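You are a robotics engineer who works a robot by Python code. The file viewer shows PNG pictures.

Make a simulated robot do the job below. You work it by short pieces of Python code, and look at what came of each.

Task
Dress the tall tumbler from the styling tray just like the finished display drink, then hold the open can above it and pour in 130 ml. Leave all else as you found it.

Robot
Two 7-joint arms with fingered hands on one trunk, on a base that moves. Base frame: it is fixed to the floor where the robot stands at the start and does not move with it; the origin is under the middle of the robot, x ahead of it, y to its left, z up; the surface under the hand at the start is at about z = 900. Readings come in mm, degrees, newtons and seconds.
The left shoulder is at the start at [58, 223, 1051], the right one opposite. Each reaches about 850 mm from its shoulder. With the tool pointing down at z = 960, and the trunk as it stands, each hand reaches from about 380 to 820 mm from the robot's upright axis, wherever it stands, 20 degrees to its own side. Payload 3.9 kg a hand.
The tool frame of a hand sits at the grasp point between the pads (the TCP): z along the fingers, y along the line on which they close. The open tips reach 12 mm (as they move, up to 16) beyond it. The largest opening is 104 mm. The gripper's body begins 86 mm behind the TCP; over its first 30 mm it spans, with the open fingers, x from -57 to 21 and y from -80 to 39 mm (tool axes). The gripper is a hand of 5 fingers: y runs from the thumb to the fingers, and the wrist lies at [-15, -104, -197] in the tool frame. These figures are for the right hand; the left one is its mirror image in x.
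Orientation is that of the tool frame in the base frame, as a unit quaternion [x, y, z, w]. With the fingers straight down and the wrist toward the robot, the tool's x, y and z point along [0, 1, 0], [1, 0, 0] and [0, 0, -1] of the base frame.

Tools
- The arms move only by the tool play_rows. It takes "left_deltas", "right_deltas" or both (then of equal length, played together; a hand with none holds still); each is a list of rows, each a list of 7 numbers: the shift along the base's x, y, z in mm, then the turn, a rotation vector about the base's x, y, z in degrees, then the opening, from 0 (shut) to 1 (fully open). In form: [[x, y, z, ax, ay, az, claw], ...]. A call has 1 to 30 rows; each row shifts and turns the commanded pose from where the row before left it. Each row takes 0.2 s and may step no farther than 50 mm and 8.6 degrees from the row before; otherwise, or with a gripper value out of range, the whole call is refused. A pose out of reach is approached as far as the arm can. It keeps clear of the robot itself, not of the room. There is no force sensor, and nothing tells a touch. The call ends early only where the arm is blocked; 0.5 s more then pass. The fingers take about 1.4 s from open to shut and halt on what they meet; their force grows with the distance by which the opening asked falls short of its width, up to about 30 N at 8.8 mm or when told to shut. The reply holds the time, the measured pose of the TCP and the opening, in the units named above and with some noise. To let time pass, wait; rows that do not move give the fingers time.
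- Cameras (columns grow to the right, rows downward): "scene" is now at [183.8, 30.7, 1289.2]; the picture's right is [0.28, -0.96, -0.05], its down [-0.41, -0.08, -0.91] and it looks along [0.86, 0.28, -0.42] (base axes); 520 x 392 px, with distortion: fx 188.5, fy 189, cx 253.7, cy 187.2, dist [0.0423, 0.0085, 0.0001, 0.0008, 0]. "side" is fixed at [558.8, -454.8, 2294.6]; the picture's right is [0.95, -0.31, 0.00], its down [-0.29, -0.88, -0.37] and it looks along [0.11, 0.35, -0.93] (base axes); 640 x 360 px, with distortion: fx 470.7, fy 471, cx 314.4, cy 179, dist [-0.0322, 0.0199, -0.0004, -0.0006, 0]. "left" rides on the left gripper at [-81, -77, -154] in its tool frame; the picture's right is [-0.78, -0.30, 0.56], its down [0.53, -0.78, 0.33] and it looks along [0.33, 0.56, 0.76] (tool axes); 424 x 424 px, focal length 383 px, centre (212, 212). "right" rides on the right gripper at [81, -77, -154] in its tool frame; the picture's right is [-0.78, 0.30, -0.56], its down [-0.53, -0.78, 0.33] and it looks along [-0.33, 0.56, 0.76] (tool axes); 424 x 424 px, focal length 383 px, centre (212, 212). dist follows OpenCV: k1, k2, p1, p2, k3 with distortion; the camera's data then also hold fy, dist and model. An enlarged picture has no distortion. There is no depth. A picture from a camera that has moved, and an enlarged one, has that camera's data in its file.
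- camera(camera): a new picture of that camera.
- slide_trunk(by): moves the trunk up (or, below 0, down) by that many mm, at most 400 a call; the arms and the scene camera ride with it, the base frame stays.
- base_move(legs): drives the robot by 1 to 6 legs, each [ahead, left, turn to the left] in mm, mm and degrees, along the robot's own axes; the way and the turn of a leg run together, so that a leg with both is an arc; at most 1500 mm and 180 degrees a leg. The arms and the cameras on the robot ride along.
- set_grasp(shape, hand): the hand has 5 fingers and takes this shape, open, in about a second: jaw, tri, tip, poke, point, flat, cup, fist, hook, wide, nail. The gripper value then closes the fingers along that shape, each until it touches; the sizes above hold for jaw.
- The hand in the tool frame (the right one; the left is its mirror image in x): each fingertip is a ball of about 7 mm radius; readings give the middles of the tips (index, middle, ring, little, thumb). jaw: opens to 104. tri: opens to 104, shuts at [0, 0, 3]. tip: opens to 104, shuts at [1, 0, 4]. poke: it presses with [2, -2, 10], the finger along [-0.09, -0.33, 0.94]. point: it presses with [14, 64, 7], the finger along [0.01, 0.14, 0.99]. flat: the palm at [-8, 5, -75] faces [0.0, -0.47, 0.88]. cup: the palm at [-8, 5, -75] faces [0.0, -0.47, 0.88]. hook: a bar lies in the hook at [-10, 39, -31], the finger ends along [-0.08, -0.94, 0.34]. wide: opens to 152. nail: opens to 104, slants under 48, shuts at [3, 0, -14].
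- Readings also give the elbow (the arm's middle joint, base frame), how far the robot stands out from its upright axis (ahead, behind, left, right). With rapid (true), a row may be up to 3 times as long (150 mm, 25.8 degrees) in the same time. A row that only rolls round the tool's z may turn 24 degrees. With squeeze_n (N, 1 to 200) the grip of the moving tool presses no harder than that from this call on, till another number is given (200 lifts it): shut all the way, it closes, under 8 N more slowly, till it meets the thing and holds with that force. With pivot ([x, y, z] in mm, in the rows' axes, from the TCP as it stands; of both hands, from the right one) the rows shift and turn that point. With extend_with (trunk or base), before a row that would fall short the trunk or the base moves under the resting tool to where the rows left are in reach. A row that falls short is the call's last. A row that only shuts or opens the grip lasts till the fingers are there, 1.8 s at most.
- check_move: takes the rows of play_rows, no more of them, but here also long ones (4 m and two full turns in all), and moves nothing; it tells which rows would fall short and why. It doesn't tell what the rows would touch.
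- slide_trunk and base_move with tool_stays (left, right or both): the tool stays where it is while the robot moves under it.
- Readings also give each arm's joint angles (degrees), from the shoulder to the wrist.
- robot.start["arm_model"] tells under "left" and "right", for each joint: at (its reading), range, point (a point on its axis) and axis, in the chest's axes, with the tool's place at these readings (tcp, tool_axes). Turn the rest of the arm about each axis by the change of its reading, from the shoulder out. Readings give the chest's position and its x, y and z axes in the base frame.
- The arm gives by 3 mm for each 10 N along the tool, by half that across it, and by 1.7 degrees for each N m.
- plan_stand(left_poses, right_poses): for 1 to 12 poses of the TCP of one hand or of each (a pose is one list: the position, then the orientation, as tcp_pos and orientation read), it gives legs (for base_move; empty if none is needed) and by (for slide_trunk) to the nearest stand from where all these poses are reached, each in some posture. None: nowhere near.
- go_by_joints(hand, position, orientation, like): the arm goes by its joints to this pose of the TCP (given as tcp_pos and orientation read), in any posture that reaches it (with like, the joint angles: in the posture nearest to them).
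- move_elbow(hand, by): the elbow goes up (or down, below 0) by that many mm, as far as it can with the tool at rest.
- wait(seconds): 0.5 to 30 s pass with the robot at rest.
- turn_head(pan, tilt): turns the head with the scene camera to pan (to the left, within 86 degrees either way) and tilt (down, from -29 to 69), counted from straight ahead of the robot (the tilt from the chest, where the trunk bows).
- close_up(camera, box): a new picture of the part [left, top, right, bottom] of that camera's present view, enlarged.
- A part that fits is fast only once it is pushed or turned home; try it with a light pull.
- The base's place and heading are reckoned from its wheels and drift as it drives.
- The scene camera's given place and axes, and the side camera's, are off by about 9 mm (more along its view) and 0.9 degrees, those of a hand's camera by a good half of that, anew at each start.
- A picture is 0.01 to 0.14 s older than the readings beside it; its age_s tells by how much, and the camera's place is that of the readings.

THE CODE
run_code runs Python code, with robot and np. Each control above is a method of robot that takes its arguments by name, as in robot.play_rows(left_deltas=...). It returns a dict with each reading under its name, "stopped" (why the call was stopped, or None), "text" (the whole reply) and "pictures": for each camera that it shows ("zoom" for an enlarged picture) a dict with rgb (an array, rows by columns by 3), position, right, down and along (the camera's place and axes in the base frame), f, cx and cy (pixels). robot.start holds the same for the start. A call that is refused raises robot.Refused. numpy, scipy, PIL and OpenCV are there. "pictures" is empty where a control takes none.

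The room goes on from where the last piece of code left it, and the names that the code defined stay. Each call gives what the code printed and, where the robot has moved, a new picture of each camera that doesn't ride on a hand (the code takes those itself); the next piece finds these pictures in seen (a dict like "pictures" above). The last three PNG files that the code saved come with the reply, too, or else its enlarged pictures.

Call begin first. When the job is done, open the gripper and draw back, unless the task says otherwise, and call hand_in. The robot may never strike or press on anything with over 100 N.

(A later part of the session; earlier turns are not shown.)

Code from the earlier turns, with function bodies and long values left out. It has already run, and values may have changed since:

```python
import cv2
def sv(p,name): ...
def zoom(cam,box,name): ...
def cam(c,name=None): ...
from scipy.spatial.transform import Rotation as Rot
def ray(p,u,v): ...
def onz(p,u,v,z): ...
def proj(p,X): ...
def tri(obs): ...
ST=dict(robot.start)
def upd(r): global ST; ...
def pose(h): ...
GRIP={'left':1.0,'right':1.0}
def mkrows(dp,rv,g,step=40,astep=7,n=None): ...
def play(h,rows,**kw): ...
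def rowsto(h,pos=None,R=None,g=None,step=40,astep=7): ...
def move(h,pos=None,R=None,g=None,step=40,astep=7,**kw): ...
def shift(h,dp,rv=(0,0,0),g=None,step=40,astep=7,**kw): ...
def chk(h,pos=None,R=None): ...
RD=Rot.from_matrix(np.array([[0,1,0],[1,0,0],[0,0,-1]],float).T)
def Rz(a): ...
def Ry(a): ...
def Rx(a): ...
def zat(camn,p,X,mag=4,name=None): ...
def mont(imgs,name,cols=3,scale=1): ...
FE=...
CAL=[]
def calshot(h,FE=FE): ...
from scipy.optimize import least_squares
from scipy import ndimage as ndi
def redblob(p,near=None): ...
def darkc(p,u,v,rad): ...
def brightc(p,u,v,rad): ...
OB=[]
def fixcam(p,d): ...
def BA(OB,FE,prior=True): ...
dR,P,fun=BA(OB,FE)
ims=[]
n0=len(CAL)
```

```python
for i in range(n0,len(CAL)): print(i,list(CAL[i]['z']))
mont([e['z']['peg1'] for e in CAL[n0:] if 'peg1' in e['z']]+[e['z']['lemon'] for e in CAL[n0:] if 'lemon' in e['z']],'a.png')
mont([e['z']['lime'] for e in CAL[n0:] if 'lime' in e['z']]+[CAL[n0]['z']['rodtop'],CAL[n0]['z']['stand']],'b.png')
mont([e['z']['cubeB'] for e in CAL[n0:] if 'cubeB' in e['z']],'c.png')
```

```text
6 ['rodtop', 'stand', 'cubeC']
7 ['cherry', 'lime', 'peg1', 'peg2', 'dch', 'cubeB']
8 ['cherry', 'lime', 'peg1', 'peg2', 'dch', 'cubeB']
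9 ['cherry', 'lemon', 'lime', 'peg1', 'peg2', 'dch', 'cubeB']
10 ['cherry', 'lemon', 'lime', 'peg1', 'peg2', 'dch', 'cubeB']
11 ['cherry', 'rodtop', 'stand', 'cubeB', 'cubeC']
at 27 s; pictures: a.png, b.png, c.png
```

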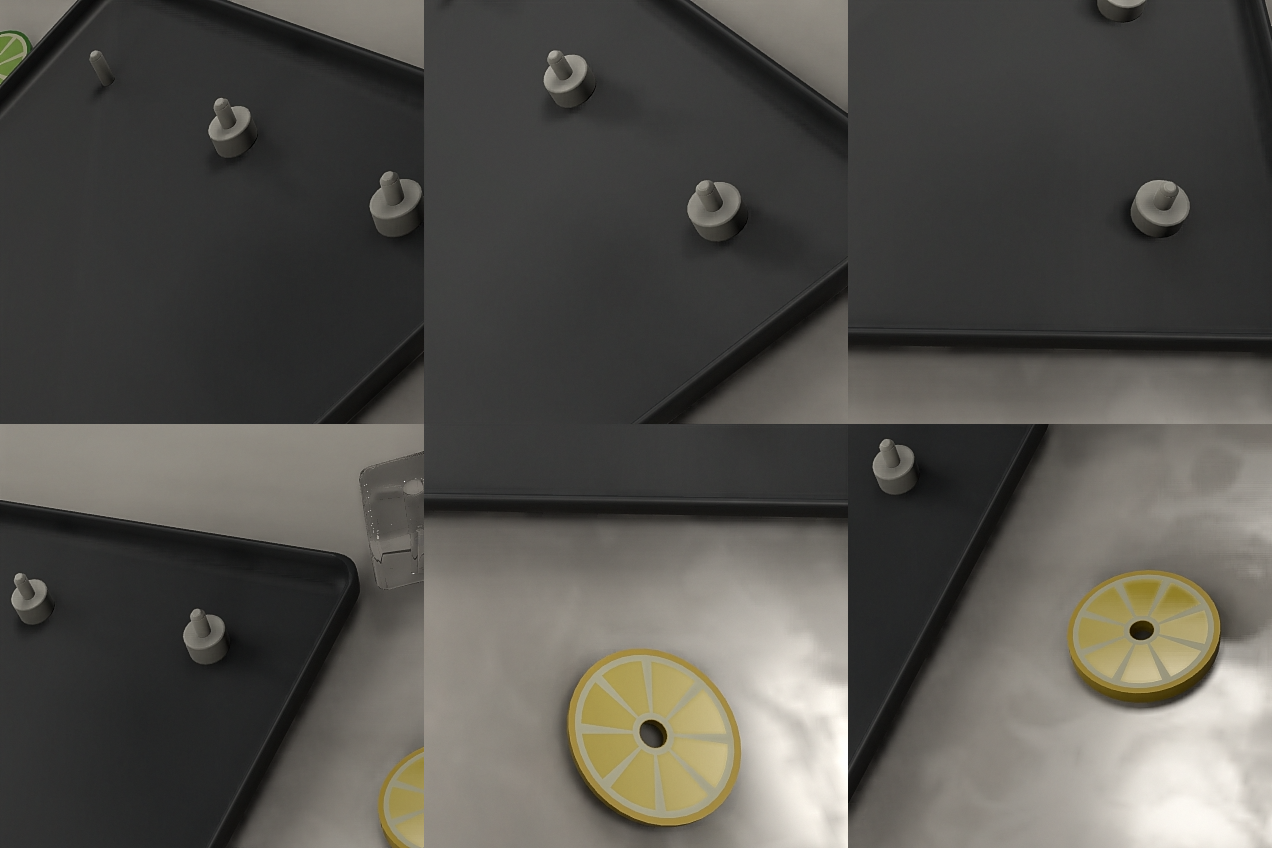

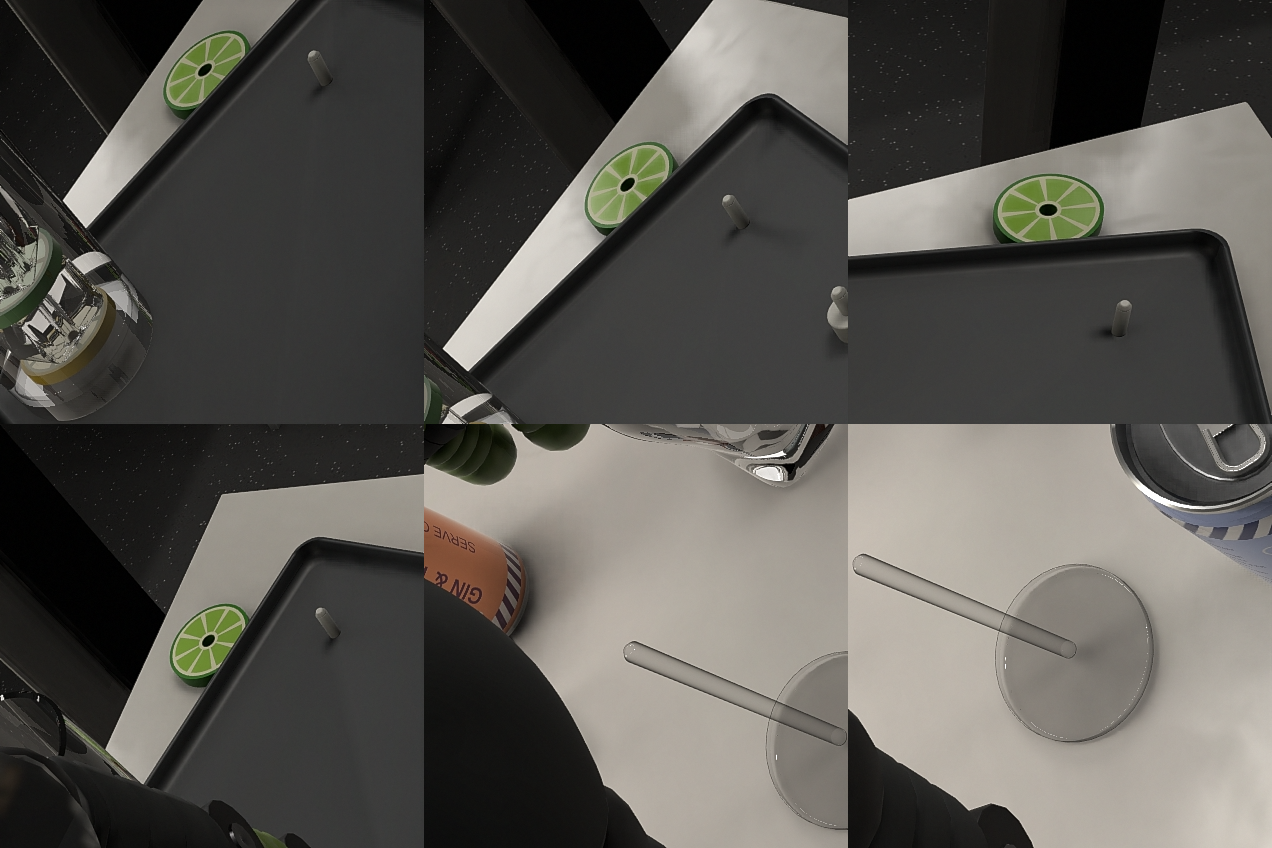

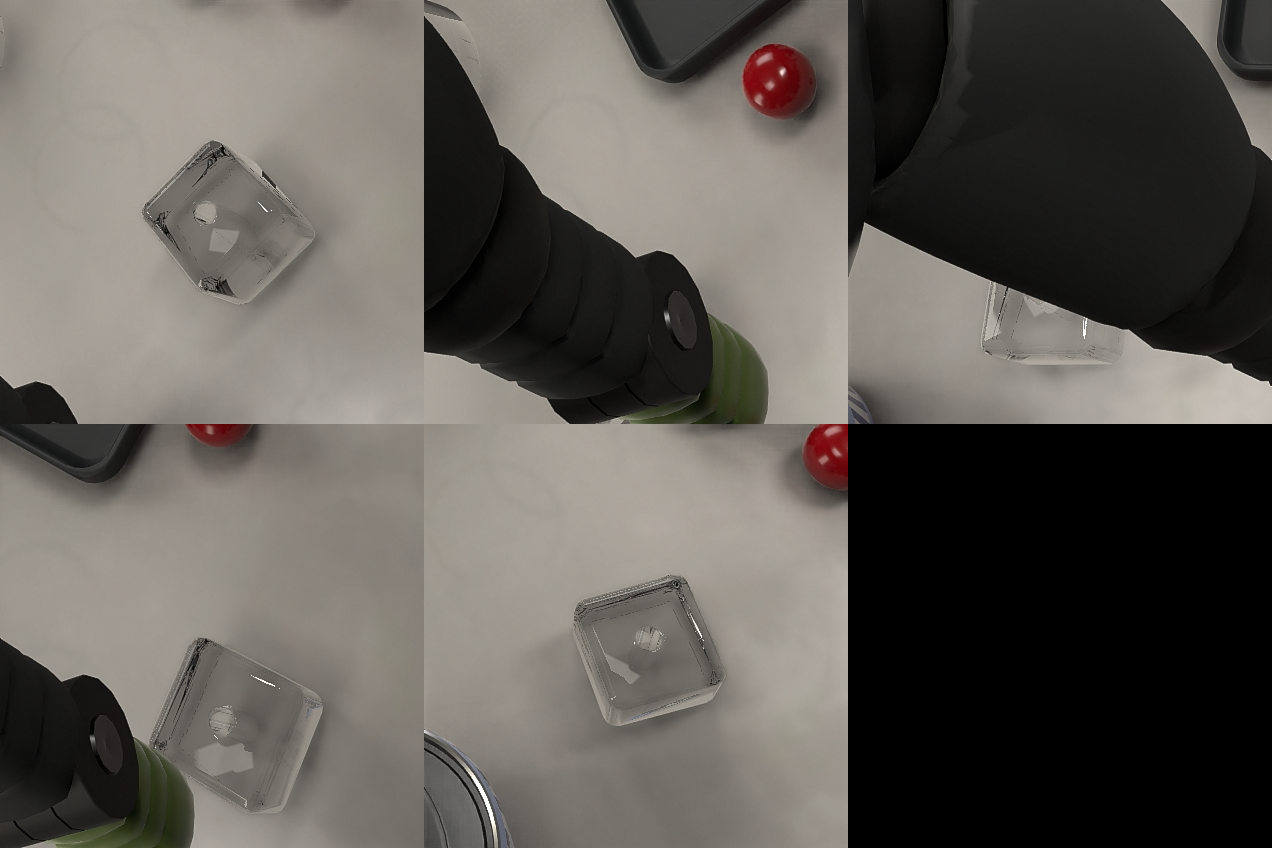

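```python
for i in range(n0,len(CAL)):
    e=CAL[i]
    for k in('cherry','dch'):
        if k in e['z'] and not (i==10 and k=='dch'):
            rb=redblob(e['z'][k])
            if rb and not rb[2]: OB.append((i,k,e['z'][k],rb[0],3)); print(i,k,rb)
for i,uv in [(9,(229,309)),(10,(293,206))]:
    OB.append((i,'lemon',CAL[i]['z']['lemon'],darkc(CAL[i]['z']['lemon'],*uv,22),3))
for i,uv in [(7,(204,70)),(8,(203,185)),(9,(200,210)),(10,(208,217))]:
    OB.append((i,'lime',CAL[i]['z']['lime'],darkc(CAL[i]['z']['lime'],*uv,14),3))
for i,uv in [(8,(290,203)),(9,(313.5,202)),(10,(204,207))]:
    OB.append((i,'peg1',CAL[i]['z']['peg1'],np.array(uv,float),1.5))
for i,uv in [(7,(205,212.5)),(10,(223,296)),(11,(225.5,215))]:
    OB.append((i,'cubeB',CAL[i]['z']['cubeB'],np.array(uv,float),1.5))
def BA2(OB,FE):
    names=sorted(set(o[1] for o in OB)); n=len(CAL)
    def res(x):
        r=[]
        for i,k,p,uv,w in OB:
            X=x[12+3*names.index(k):15+3*names.index(k)]
            d=x[:6] if CAL[i]['h']=='right' else x[6:12]
            r+=list((proj(fixcam(p,d),X)-uv)/p['f']*383/0.5*min(w,2)/2)
        r+=list(x[:3]/4)+list(x[3:6]/0.5)+list(x[6:9]/4)+list(x[9:12]/0.5)
        return np.array(r)
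    x0=np.concatenate([np.zeros(12)]+[np.array(FE[k],float) for k in names])
    s=least_squares(res,x0,loss='soft_l1',f_scale=2); J=s.jac; sd=np.sqrt(np.diag(np.linalg.inv(J.T@J)))
    print('mount',np.round(s.x[:12],2).tolist(),'sd',np.round(sd[:12],2).tolist(),'rms',np.sqrt(np.mean(s.fun**2)))
    P={}
    for j,k in enumerate(names): P[k]=s.x[12+3*j:15+3*j]; print(k,P[k],sd[12+3*j:15+3*j])
    return {'right':s.x[:6],'left':s.x[6:12]},P,s.fun
DM,P,fun=BA2(OB,FE); print(fun)
FE.update(P)
```

```text
7 cherry (array([210.9, 208.4]), np.float64(33.98744734399711), np.False_)
7 dch (array([201.4, 153. ]), np.float64(32.79587024939312), np.False_)
8 cherry (array([212. , 210.5]), np.float64(34.96610176773985), np.False_)
8 dch (array([199.8, 223. ]), np.float64(33.681692866586), np.False_)
9 cherry (array([210.7, 213.7]), np.float64(35.120518347003205), np.False_)
9 dch (array([191.4, 187.6]), np.float64(36.97056465991826), np.False_)
10 cherry (array([212.3, 208.8]), np.float64(34.97975417996089), np.False_)
mount [-0.2, -0.08, 1.37, -0.09, 0.47, 0.19, 4.21, -0.39, -1.26, -0.19, -0.3, 0.76] sd [1.27, 1.49, 0.83, 0.21, 0.19, 0.13, 1.33, 1.4, 0.88, 0.18, 0.18, 0.12] rms 0.7735035667269552
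cherry [660.2 -33.3 910. ] [0.4 0.3 0.9]
cubeB [643.5  58.3 931.2] [0.8 0.5 1.9]
dch [ 864.6 -131.3 1040.5] [1.3 0.5 1. ]
lemon [ 571.5 -140.5  904.4] [0.4 0.5 1.2]
lime [ 881.4 -285.3  908.5] [1.9 1.5 2.1]
peg1 [ 657.7 -216.6  911.9] [0.5 0.5 1. ]
[ 0.2  0.2 -1.3 -1.5 -0.7 -1.2 -0.8 -1.2  0.1 -0.   0.5  0.2  0.7  1.2  0.2  0.9  0.6  0.7 -2.7 -1.9  1.3  1.1  0.2 -0.1 -1.1  0.2  1.6  0.6 -1.
 -1.6 -0.4 -0.8 -0.5  0.4  0.6 -0.3  1.2  1.2 -0.4  0.8  1.2 -0.  -0.7  0.2 -1.   0.   0.3 -0.1  1.5 -0.4 -0.1 -0.1  0.6 -0.9 -0.3  0.3  0.2 -0.2
 -0.1 -0.4 -1.1 -0.1  0.   0.4  0.5 -0.2 -0.   0.1  0.1  0.7  0.5  0.6 -0.4  0.5  0.  -0.4 -0.2  0.1 -0.   0.4 -0.  -0.   0.3 -0.2  0.9  0.4  1.1
 -0.1 -0.3 -0.4 -0.6  1.5]
at 27 s; pictures: none, as the robot has not moved
```

```python
def C(i,k=None):
    e=CAL[i]; return fixcam(e['full'] if k is None else e['z'][k],DM[e['h']])
_cam=cam
def hc(h,name=None):
    p=_cam(h,name); return fixcam(p,DM[h]) if h in DM else p
def hz(h,p,X,mag=4,name=None):
    z=zat(h,p,X,mag,name)
    return None if z is None else (fixcam(z,DM[h]) if h in DM else z)
def dia(p,pts,z):
    Q=np.array([onz(p,u,v,z) for u,v in pts])[:,:2]
    A=np.c_[2*Q,np.ones(len(Q))]; s=np.linalg.lstsq(A,(Q**2).sum(1),rcond=None)[0]
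    r=np.sqrt(s[2]+s[0]**2+s[1]**2); return s[:2],round(2*r,1),np.linalg.norm(Q-s[:2],axis=1)-r
print('lemon',dia(C(9,'lemon'),[(145,295),(215,225),(317,322),(240,401),(280,247),(175,367)],905))
print('lemon hole',dia(C(9,'lemon'),[(215,308),(227,295),(243,311),(231,324)],905))
print('lime',dia(C(9,'lime'),[(145,209),(256,208),(198,174),(160,186),(240,187)],906))
print('cubeB top',[onz(C(11,'cubeB'),u,v,930) for u,v in [(147,184),(258,148),(303,255),(187,294)]])
print('stand',dia(C(6,'stand'),[(147,230),(225,140),(304,225),(225,317),(170,165),(280,285)],902))
sb=onz(C(6,'stand'),221,226,903); print('rod base',sb)
o,d=ray(C(6,'rodtop'),209,227); t=((sb[:2]-o[:2])@d[:2])/(d[:2]@d[:2]); print('rod top',o+t*d, 'rod dia',20.5*t/C(6,'rodtop')['f'])
print('cherry dia',2*35*np.linalg.norm(C(8)['position']-FE['cherry'])/C(8,'cherry')['f']*np.dot(C(8)['along'],(FE['cherry']-C(8)['position'])/np.linalg.norm(C(8)['position']-FE['cherry'])))
print('tumbler rim c',tri([(C(6),273,62),(C(11),237,125)]))
print('tumbler rim',dia(C(11),[(197,132),(240,92),(278,120),(232,159)],1010))
p=hc('left'); 
z1=hz('left',p,[800,60,960],2.5,'a.png'); z2=hz('left',p,[864,-131,950],4,'b.png')
```

```text
lemon (array([ 571.4, -140.7]), np.float64(45.9), array([ 0.2, -0.3, -0.2,  0.2,  0.3, -0.2]))
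lemon hole (array([ 571.4, -140.4]), np.float64(7.5), array([-0.,  0., -0.,  0.]))
lime (array([ 883.2, -285.7]), np.float64(45.9), array([-0.3,  0.5,  0.3,  0.2, -0.8]))
cubeB top [array([664.1,  70.3, 930. ]), array([654.3,  37.2, 930. ]), array([622.8,  48. , 930. ]), array([632. ,  81.5, 930. ])]
stand (array([677.9, 250.8]), np.float64(61.5), array([-0.2, -0.8,  0.6, -0.1,  0.8, -0.2]))
rod base [677.1 250.8 903. ]
rod top [ 677.3  250.5 1018.2] rod dia 5.762103965585288
cherry dia 22.3868127991047
tumbler rim c (array([ 794.5,   62.9, 1022.9]), [0.5, 0.5])
tumbler rim (array([805.7,  58.7]), np.float64(75.0), array([ 0.1, -0.1,  0.1, -0.1]))
at 27 s; pictures: a.png, b.png
```

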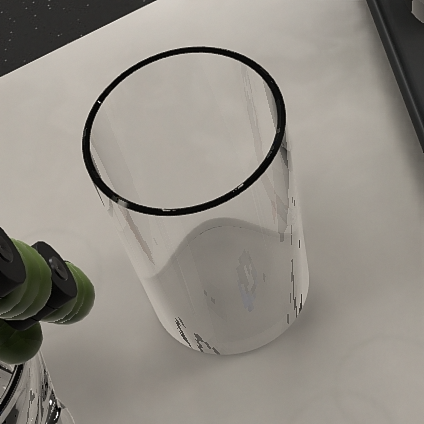

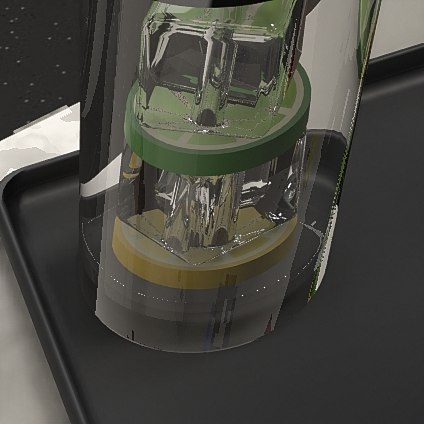

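```python
ims=[]
for pos,R in [([640,330,1110],Rz(10)*Ry(-3)*RD),([690,380,1110],Rz(20)*Ry(3)*Rx(-15)*RD)]:
    t=chk('left',pos,R)
    if not t.startswith('every'): print(t); continue
    move('left',pos,R); calshot('left',FE); p=hc('left'); ims+=[p,hz('left',p,[770,365,915],6),hz('left',p,[677,251,1000],4)]
CC=ims[:]
mont([i for i in ims if i is not None],'a.png')
ims=[]
for pos,R in [([560,-330,1050],Rz(0)*Ry(0)*RD),([610,-330,1040],Rz(-20)*Ry(0)*Rx(15)*RD)]:
    t=chk('right',pos,R)
    if not t.startswith('every'): print(t); continue
    move('right',pos,R); calshot('right',FE); p=hc('right'); ims+=[p,hz('right',p,[588,-252,915],4),hz('right',p,[864,-131,970],3)]
CA=ims[:]
mont([i for i in ims if i is not None],'b.png')
```

```text
left at [ 639.6  330.8 1110.7] err [-0.4  0.8  0.7] ang 0.37 w 103.5
left at [ 689.1  379.9 1111.2] err [-0.9 -0.1  1.2] ang 0.51 w 103.5
right at [ 558.6 -331.9 1048.9] err [-1.4 -1.9 -1.1] ang 0.34 w 103.8
right at [ 611.5 -328.6 1040.7] err [1.5 1.4 0.7] ang 0.44 w 103.8
at 35 s; pictures: scene, side, a.png, b.png
```

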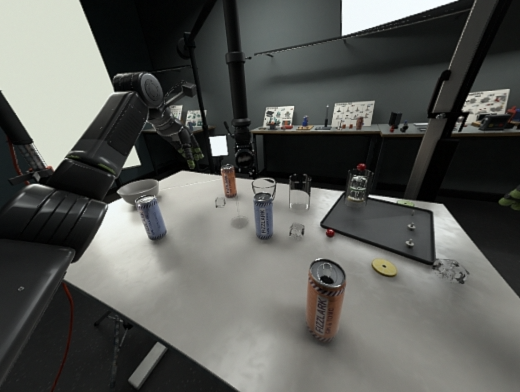

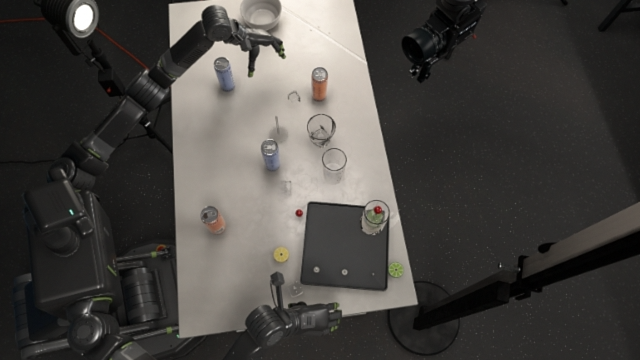

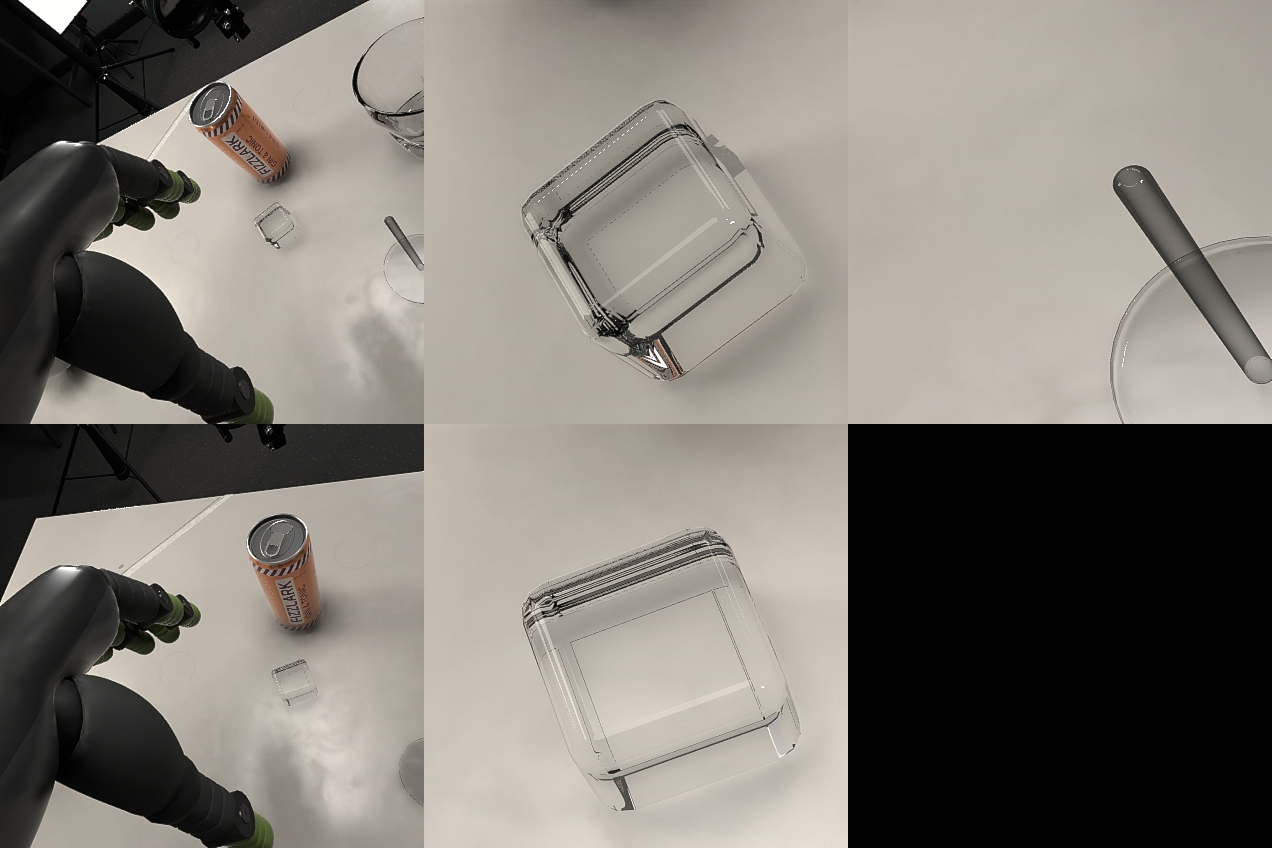

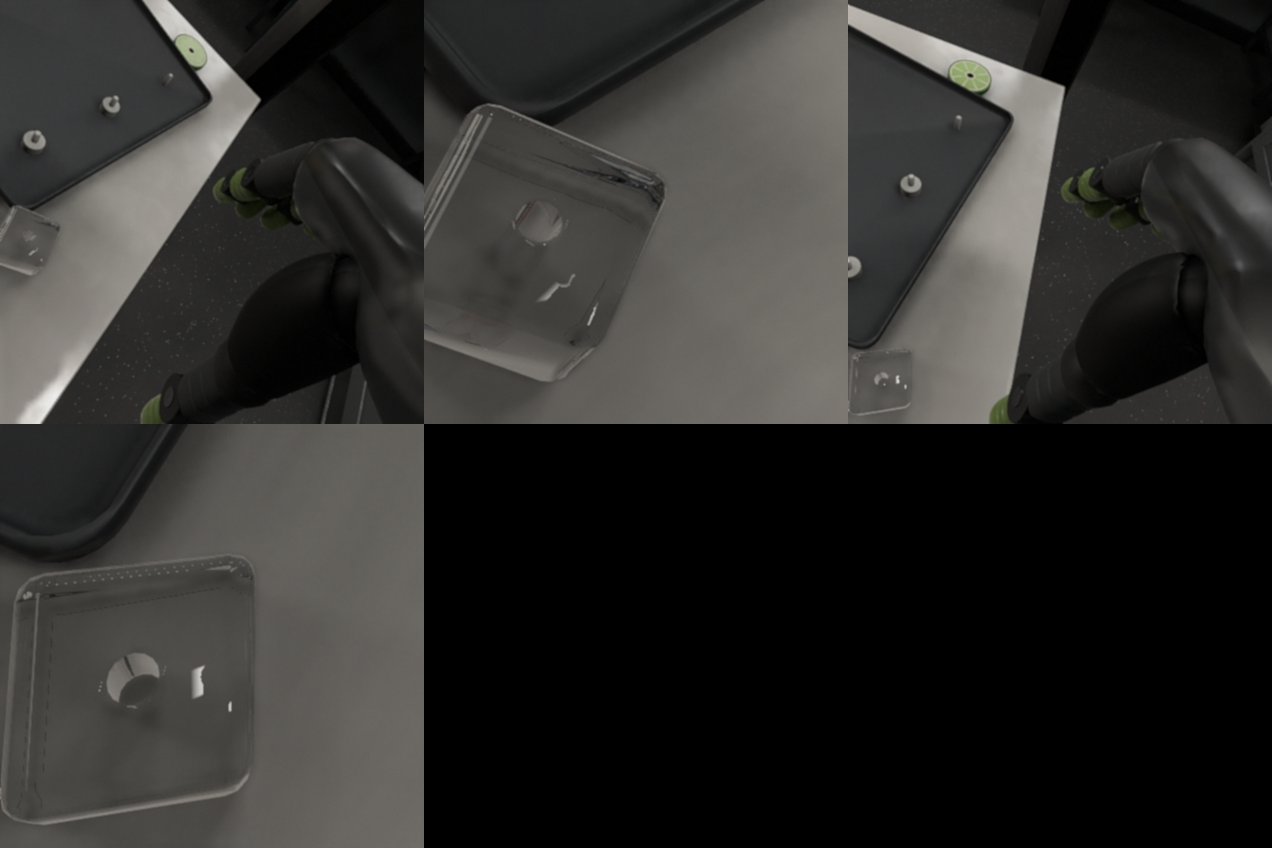

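```python
X,e=tri([(CA[1],115,220),(CA[4],134,255)]); print('cubeA hole',X,e)
cA=np.array([onz(CA[4],u,v,X[2]) for u,v in [(17,153),(254,129),(252,363),(10,403)]]); print(cA, np.linalg.norm(cA-np.roll(cA,1,0),axis=1))
print('hole',dia(CA[4],[(106,257),(138,228),(161,252),(130,284)],X[2]))
FE['cubeA']=X
print('rod top',tri([(C(6,'rodtop'),209,227),(CC[2],283,183)]))
print('rod base',tri([(C(6,'stand'),221,226),(CC[2],411,370)]))
move('right',[620,-250,1100],Ry(-20)*RD)
for pos,R in [([700,-250,1060],Rz(25)*Ry(-35)*RD),([680,-230,1010],Rz(25)*Ry(-50)*RD)]:
    print(chk('right',pos,R))
```

```text
cubeA hole [ 579.5 -252.4  935. ] [0.2, 0.2]
[[ 594.  -233.3  935. ]
 [ 598.2 -266.8  935. ]
 [ 564.5 -271.3  935. ]
 [ 560.1 -239.2  935. ]] [34.4 33.7 34.  32.3]
hole (array([ 579.5, -252.2]), np.float64(7.7), array([-0.1,  0.1, -0.1,  0.1]))
rod top (array([ 675.1,  250.1, 1020.1]), [0.9, 0.9])
rod base (array([675.3, 250.6, 905.3]), [0.7, 0.7])
right at [ 618.9 -249.1 1101.1] err [-1.1  0.9  1.1] ang 0.24 w 103.8
every row is in reach
right fingertips at the last pose, as now bent (base frame): [[743.0, -225.0, 1091.0], [751.0, -240.0, 1091.0], [757.0, -257.0, 1094.0], [752.0, -275.0, 1108.0], [658.0, -272.0, 1024.0]]
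every row is in reach
right fingertips at the last pose, as now bent (base frame): [[714.0, -210.0, 1053.0], [723.0, -224.0, 1053.0], [727.0, -241.0, 1055.0], [719.0, -261.0, 1066.0], [648.0, -247.0, 964.0]]
at 37 s; pictures: scene, side
```

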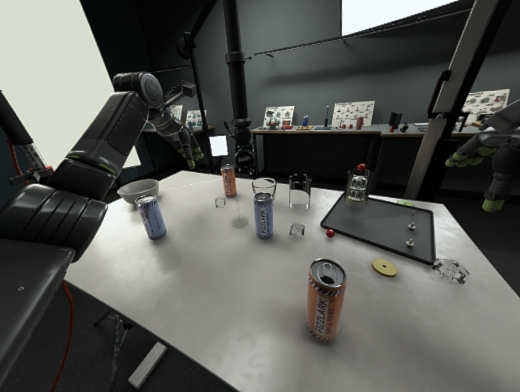

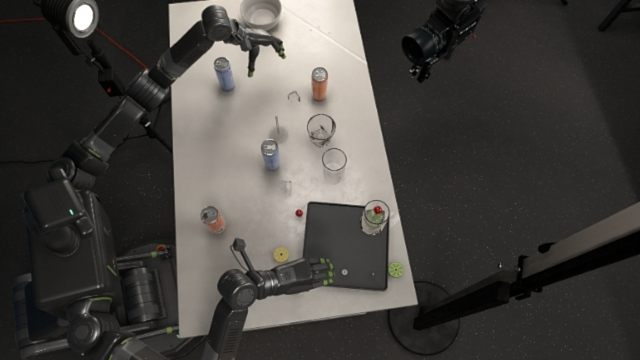

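```python
CAMT={'right':(np.array([81,-77,-154.]),np.array([[-0.78,0.30,-0.56],[-0.53,-0.78,0.33],[-0.33,0.56,0.76]])),
      'left':(np.array([-81,-77,-154.]),np.array([[-0.78,-0.30,0.56],[0.53,-0.78,0.33],[0.33,0.56,0.76]]))}
def vcam(h,pos,R):
    o,A=CAMT[h]; A=R.apply(A)
    return {'position':np.array(pos)+R.apply(o),'right':A[0],'down':A[1],'along':A[2],'f':383.,'cx':212.,'cy':212.}
for pos,R in [([760,-230,1020],Rz(5)*Ry(-30)*RD),([750,-230,1010],Rz(15)*Ry(-25)*Rx(15)*RD),([750,-230,1010],Rz(5)*Ry(-25)*Rx(25)*RD)]:
    v=vcam('right',pos,R); print(v['position'],proj(v,[[864,-131,905],[864,-131,1040]]).ravel(),chk('right',pos,R))
```

```text
[ 609.8 -161.8 1114.9] [ 27.8 223.8 120.   83.8] every row is in reach
right fingertips at the last pose, as now bent (base frame): [[812.0, -221.0, 1046.0], [815.0, -238.0, 1046.0], [814.0, -255.0, 1050.0], [804.0, -271.0, 1065.0], [711.0, -236.0, 989.0]]
[ 603.4 -229.6 1131.3] [117.  230.8 172.2  96.8] right hand would fall short: row 4 (row 4: joint 7 at its end (1 is at the shoulder); short by 8.0 mm and 1.0 degrees; another posture of the arm reaches the last pose; with extend_with the robot looks for a place from which the rows are in reach)
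right fingertips at the last pose, as now bent (base frame): [[801.0, -212.0, 1033.0], [808.0, -226.0, 1029.0], [813.0, -243.0, 1028.0], [810.0, -264.0, 1041.0], [700.0, -245.0, 983.0]]
[ 606.6 -234.2 1135. ] [114.5 247.1 142.  105.2] every row is in reach
right fingertips at the last pose, as now bent (base frame): [[803.0, -220.0, 1034.0], [808.0, -235.0, 1027.0], [811.0, -252.0, 1024.0], [807.0, -274.0, 1033.0], [698.0, -235.0, 983.0]]
at 37 s; pictures: scene, side
```

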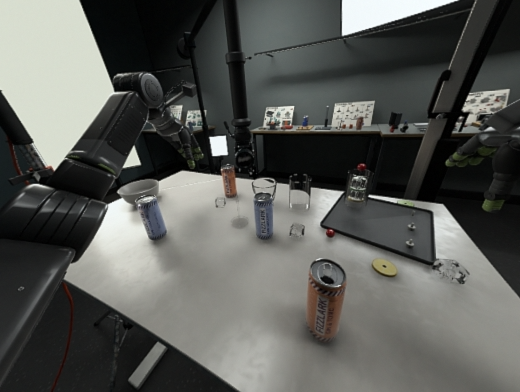

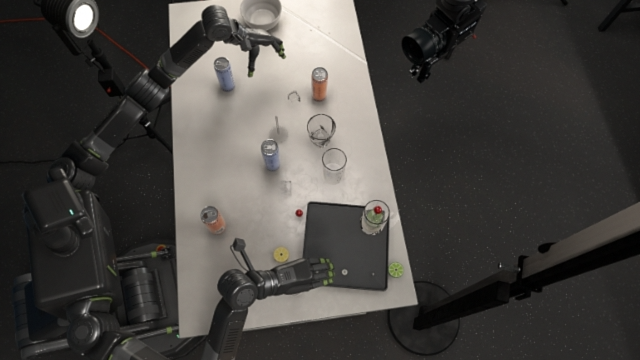

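```python
move('right',[750,-235,1015],Rz(5)*Ry(-25)*Rx(25)*RD)
upd(robot.wait(seconds=0.5))
p=hc('right')
DZ=[hz('right',p,[864,-131,975],2.2),hz('right',p,[864,-131,940],4.5),hz('right',p,[864,-131,1015],4.5)]
mont(DZ,'a.png',3,1.3)
mont([p,hz('right',p,[882,-285,906],5) or p],'b.png',2)
```

```text
right at [ 751.9 -236.1 1015.1] err [ 1.9 -1.1  0.1] ang 0.32 w 103.8
at 39 s; pictures: scene, side, a.png, b.png
```

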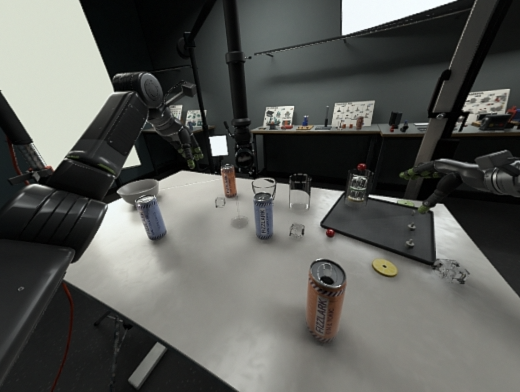

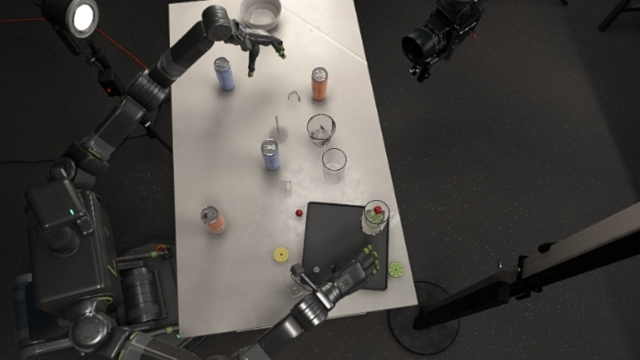

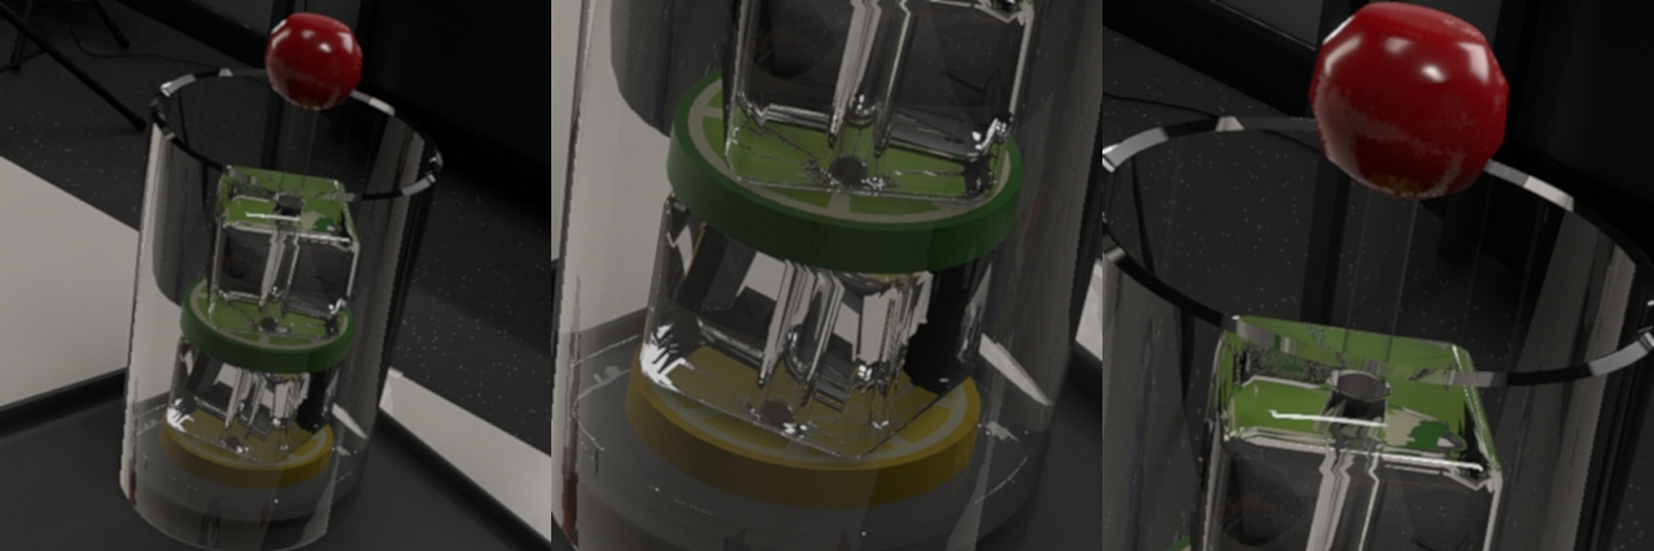

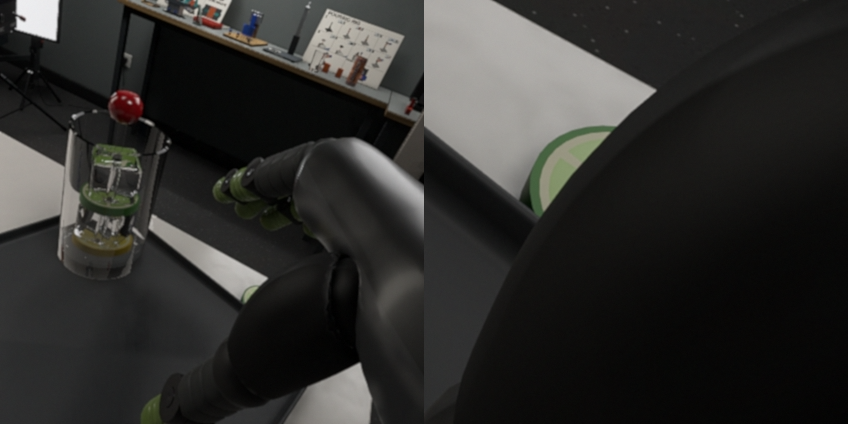

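```python
move('right',[640,-230,1080],Ry(-10)*RD)
move('right',[580,-150,1060],Rz(0)*RD)
def setg(h,g,n=1,**kw):
    r=play(h,[[0,0,0,0,0,0,g]]*n,**kw); return r
def tips(h): return np.array(ST[h+'_fingertips'])
upd(robot.turn_head(pan=-20,tilt=20))
ims=[]
for sh in ['tip','tri','nail']:
    upd(robot.set_grasp(shape=sh,hand='right')); GRIP['right']=1
    for g in [0.55,0.42,0.2,0.0]:
        setg('right',g); upd(robot.wait(seconds=0.5))
        print(sh,g,ST['right_grip_width'],ST['right_fingertips'])
        if g in(0.42,0.0): ims.append(hc('right'))
mont(ims,'a.png',3)
```

```text
right at [ 640.3 -232.1 1080.8] err [ 0.3 -2.1  0.8] ang 0.34 w 103.8
right at [ 580.2 -149.5 1061.2] err [0.2 0.5 1.2] ang 0.2 w 103.8
tip 0.55 55.7 [[-0.4, 35.3, 4.2], [-8.9, -4.4, -47.4], [-24.8, -6.4, -55.1], [-36.1, -9.3, -61.8], [-0.4, -37.4, 2.6]]
tip 0.42 44.2 [[-0.8, 28.3, 4.0], [-8.9, -4.4, -47.4], [-24.8, -6.4, -55.1], [-36.7, -8.7, -61.6], [0.1, -29.6, 2.4]]
tip 0.2 20.3 [[-0.5, 16.7, 4.5], [-8.9, -4.4, -47.4], [-24.8, -6.4, -55.1], [-35.7, -7.8, -62.3], [0.1, -17.7, 3.7]]
tip 0.0 0.0 [[5.0, -12.6, -4.4], [-9.1, -3.8, -55.2], [-24.4, -6.9, -62.2], [-35.8, -7.8, -68.1], [-5.8, 7.4, -3.3]]
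tri 0.55 57.3 [[7.6, 35.8, 4.3], [-9.0, 35.2, 3.5], [-25.9, -7.2, -54.9], [-35.5, -7.4, -60.5], [0.1, -36.9, 2.4]]
tri 0.42 44.5 [[7.7, 29.5, 3.2], [-9.0, 28.8, 2.6], [-25.9, -7.2, -54.9], [-36.4, -8.1, -60.4], [-0.1, -29.8, 2.9]]
tri 0.2 19.2 [[8.3, 17.4, 3.9], [-9.2, 17.3, 4.2], [-25.9, -7.2, -54.9], [-37.0, -8.3, -62.0], [0.1, -18.0, 2.7]]
tri 0.0 0.0 [[9.2, 3.2, 3.7], [-10.4, 0.8, 2.8], [-24.4, -6.8, -63.0], [-35.3, -8.3, -68.1], [0.3, 2.8, -0.5]]
nail 0.55 57.2 [[0.0, 36.2, -6.3], [-9.0, -4.5, -46.5], [-24.7, -7.5, -55.2], [-36.2, -7.9, -60.7], [0.4, -37.7, -7.8]]
nail 0.42 43.3 [[0.7, 28.7, -14.0], [-9.0, -4.5, -46.5], [-24.7, -7.5, -55.2], [-36.2, -7.6, -61.2], [0.4, -29.8, -15.4]]
nail 0.2 20.6 [[2.3, 18.5, -13.7], [-9.0, -4.5, -46.5], [-24.7, -7.5, -55.2], [-36.2, -7.6, -61.2], [1.8, -18.3, -15.4]]
nail 0.0 0.0 [[4.3, 2.1, -14.2], [-8.3, -3.4, -51.1], [-24.9, -7.1, -59.5], [-34.9, -7.2, -67.4], [1.3, -7.7, -15.3]]
at 69 s; pictures: scene, side, a.png
```

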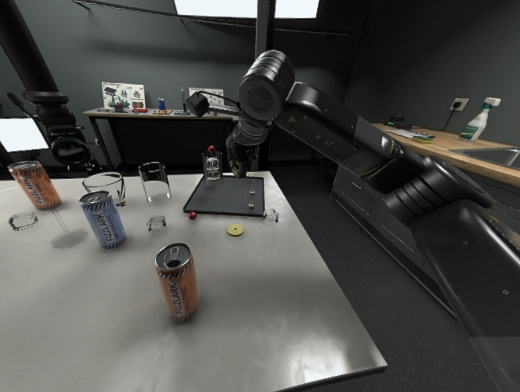

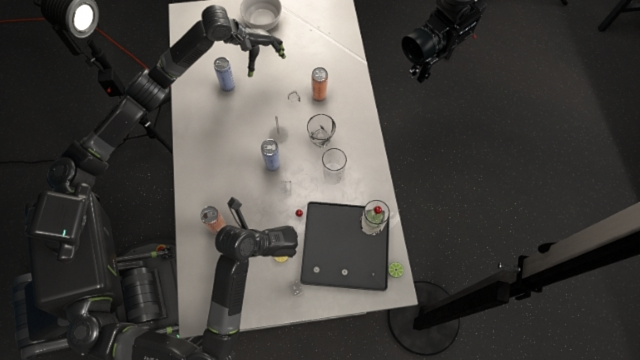

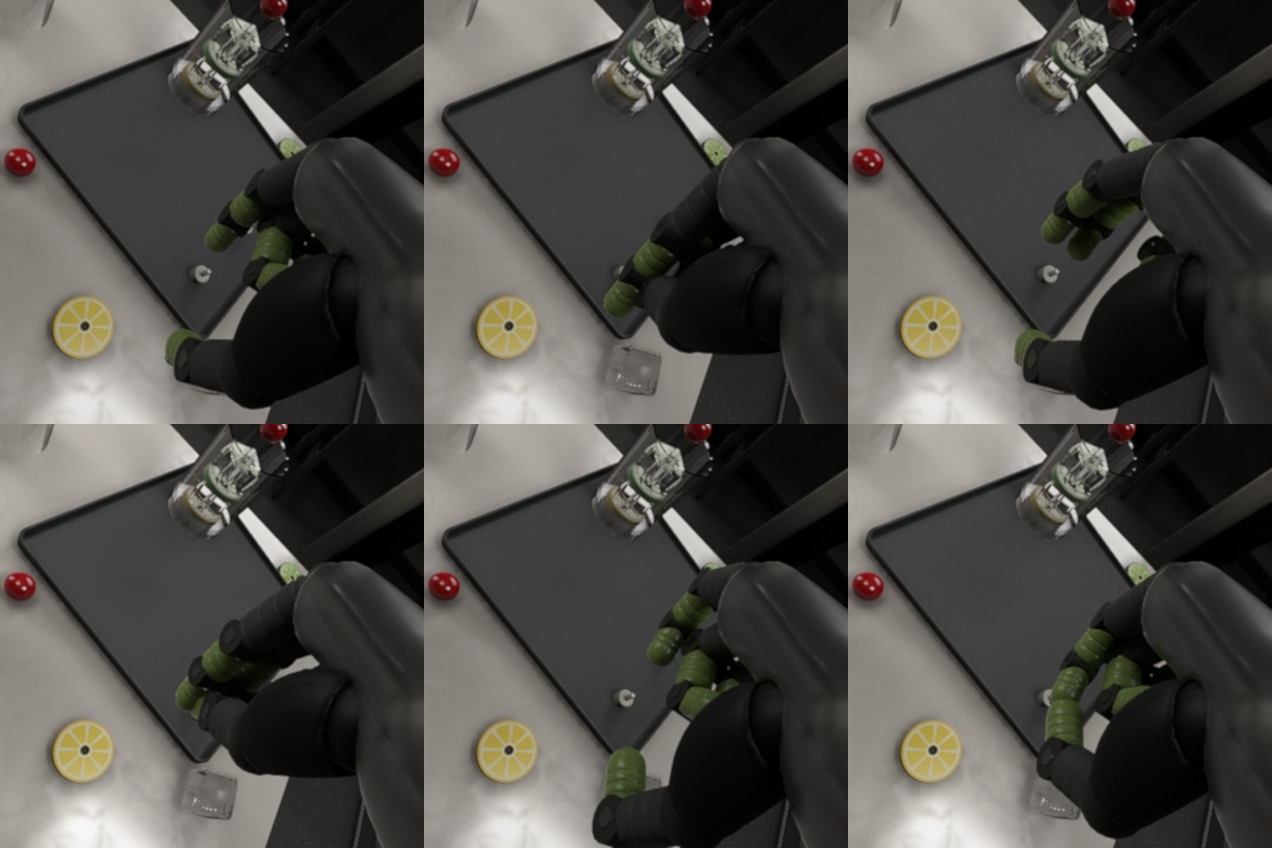

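```python
upd(robot.set_grasp(shape='tri',hand='right')); GRIP['right']=1
p=_cam('scene'); print('corner',onz(p,386,368,900), onz(p,290,389,900),onz(p,270,172,900),'can',onz(p,174,257,1034))
print('check lemon',onz(p,235,229,906),'cherry',onz(p,192,215,911))
upd(robot.turn_head(pan=0,tilt=65))
p=_cam('scene'); mont([p],'a.png',1,2); SD=p
zoom('side',[0,150,240,360],'b.png')
```

```text
corner [ 232.1 -293.5  900. ] [ 256.6 -139.9  900. ] [ 942.6 -415.7  900. ] can [ 413.3   -0.9 1034. ]
check lemon [ 586.9 -145.5  906. ] cherry [679.3 -33.3 911. ]
at 74 s; pictures: scene, side, a.png, b.png
```

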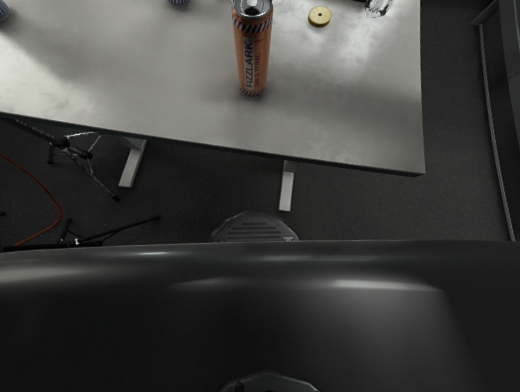

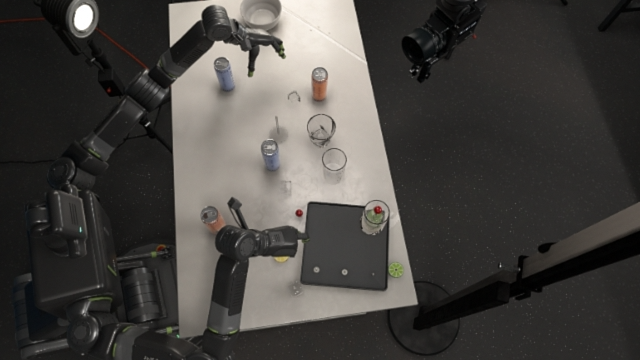

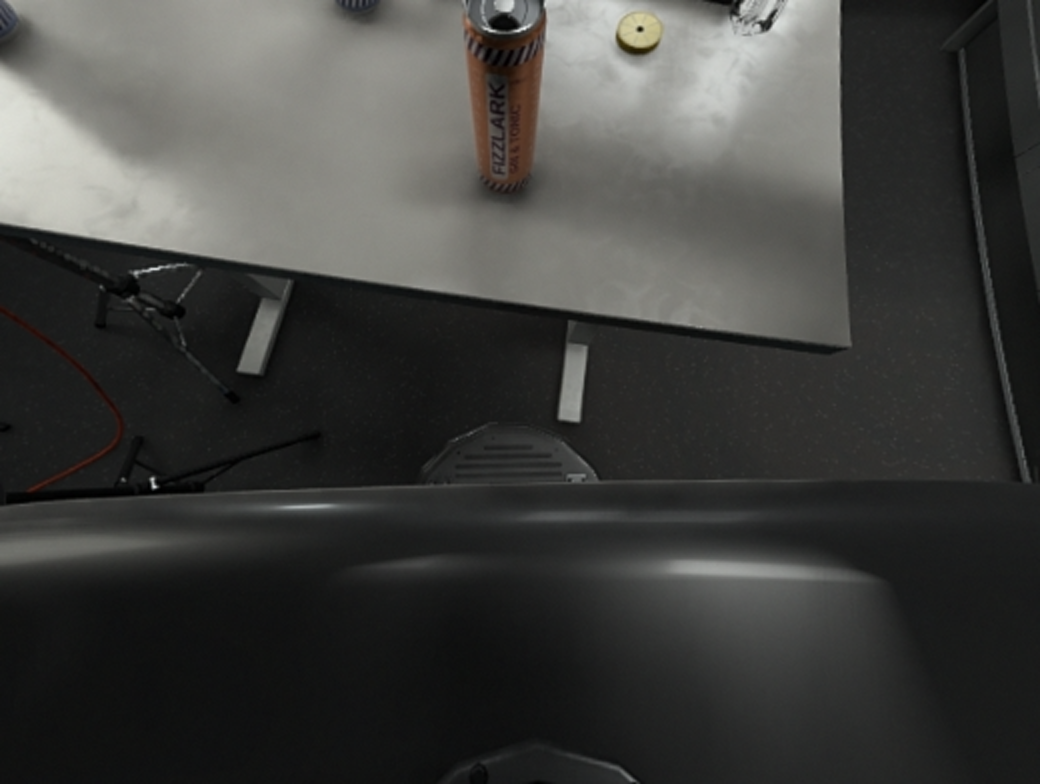

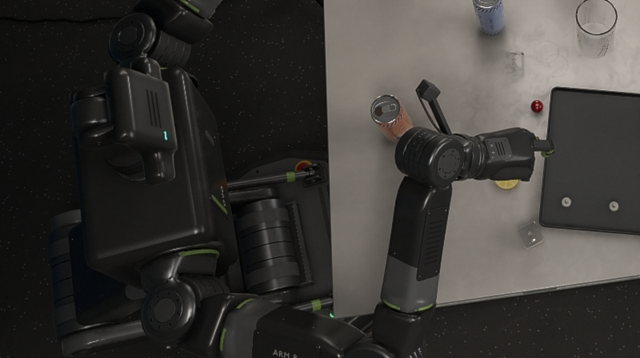

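```python
print('feet',onz(SD,285,211,30),onz(SD,125,187,30),'base front z250/350',onz(SD,248,211,250),onz(SD,248,211,400))
print('edge',onz(SD,425,173,900),onz(SD,0,111,900),onz(SD,421,0,900),'lemon',onz(SD,320,14.5,906))
print('counter foot',onz(SD,512,240,0),onz(SD,480,25,0))
ims=[]
for pan,tilt in [(-45,45),(-86,50)]:
    upd(robot.turn_head(pan=pan,tilt=tilt)); ims.append(_cam('scene'))
SR=ims; mont(ims,'a.png',2,1.5)
for yaw in (67,45):
    print(yaw,robot.plan_stand(right_poses=[[882,-285,911]+list((Rz(yaw)*RD).as_quat())])['text'])
print(robot.plan_stand(left_poses=[[795,63,1030]+list((Rz(0)*RD).as_quat())])['text'])
print(chk('left',[795,63,1030],RD)); print(chk('left',[795,63,1150],RD))
```

```text
feet [ 306.8 -196.9   30. ] [462.8 824.5  30. ] base front z250/350 [275.   29.6 250. ] [253.5  25.1 400. ]
edge [ 248.7 -292.4  900. ] [363.1 451.3 900. ] [ 639.  -357.8  900. ] lemon [ 606.5 -141.8  906. ]
counter foot [  158.1 -1476.8     0. ] [ 1763.7 -1741.7     0. ]
67 legs: [[300.0, -525.0, 0.0], [0.0, 0.0, 30.0]]
by: 0.0
45 legs: [[300.0, -525.0, 0.0], [0.0, 0.0, 30.0]]
by: 0.0
legs: [[75.0, 75.0, 0.0], [0.0, 0.0, -30.0]]
by: 0.0
left hand would fall short: row 6, 7, 8 (row 6: joint 4 at its end (1 is at the shoulder); short by 22.0 mm and 2.0 degrees; no clear posture reaches the last pose from here; it does with the base 100.0 mm ahead and 0.0 to the left; it does with the tool turned by [0.0, -30.0, 0.0] degrees about the base axes; with extend_with the robot looks for a place from which the rows are in reach)
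left fingertips at the last pose, as now bent (base frame): [[854.0, 55.0, 1026.0], [855.0, 72.0, 1025.0], [856.0, 89.0, 1029.0], [853.0, 104.0, 1048.0], [737.0, 62.0, 1027.0]]
left hand would fall short: row 4, 5, 6, 7, 8 (row 4: the arm is stretched; short by 23.0 mm and 2.0 degrees; no clear posture reaches the last pose from here; it does with the base 200.0 mm ahead and 0.0 to the left; with extend_with the robot looks for a place from which the rows are in reach)
left fingertips at the last pose, as now bent (base frame): [[854.0, 55.0, 1146.0], [855.0, 72.0, 1145.0], [856.0, 89.0, 1149.0], [853.0, 104.0, 1168.0], [737.0, 62.0, 1147.0]]
at 77 s; pictures: scene, side, a.png
```

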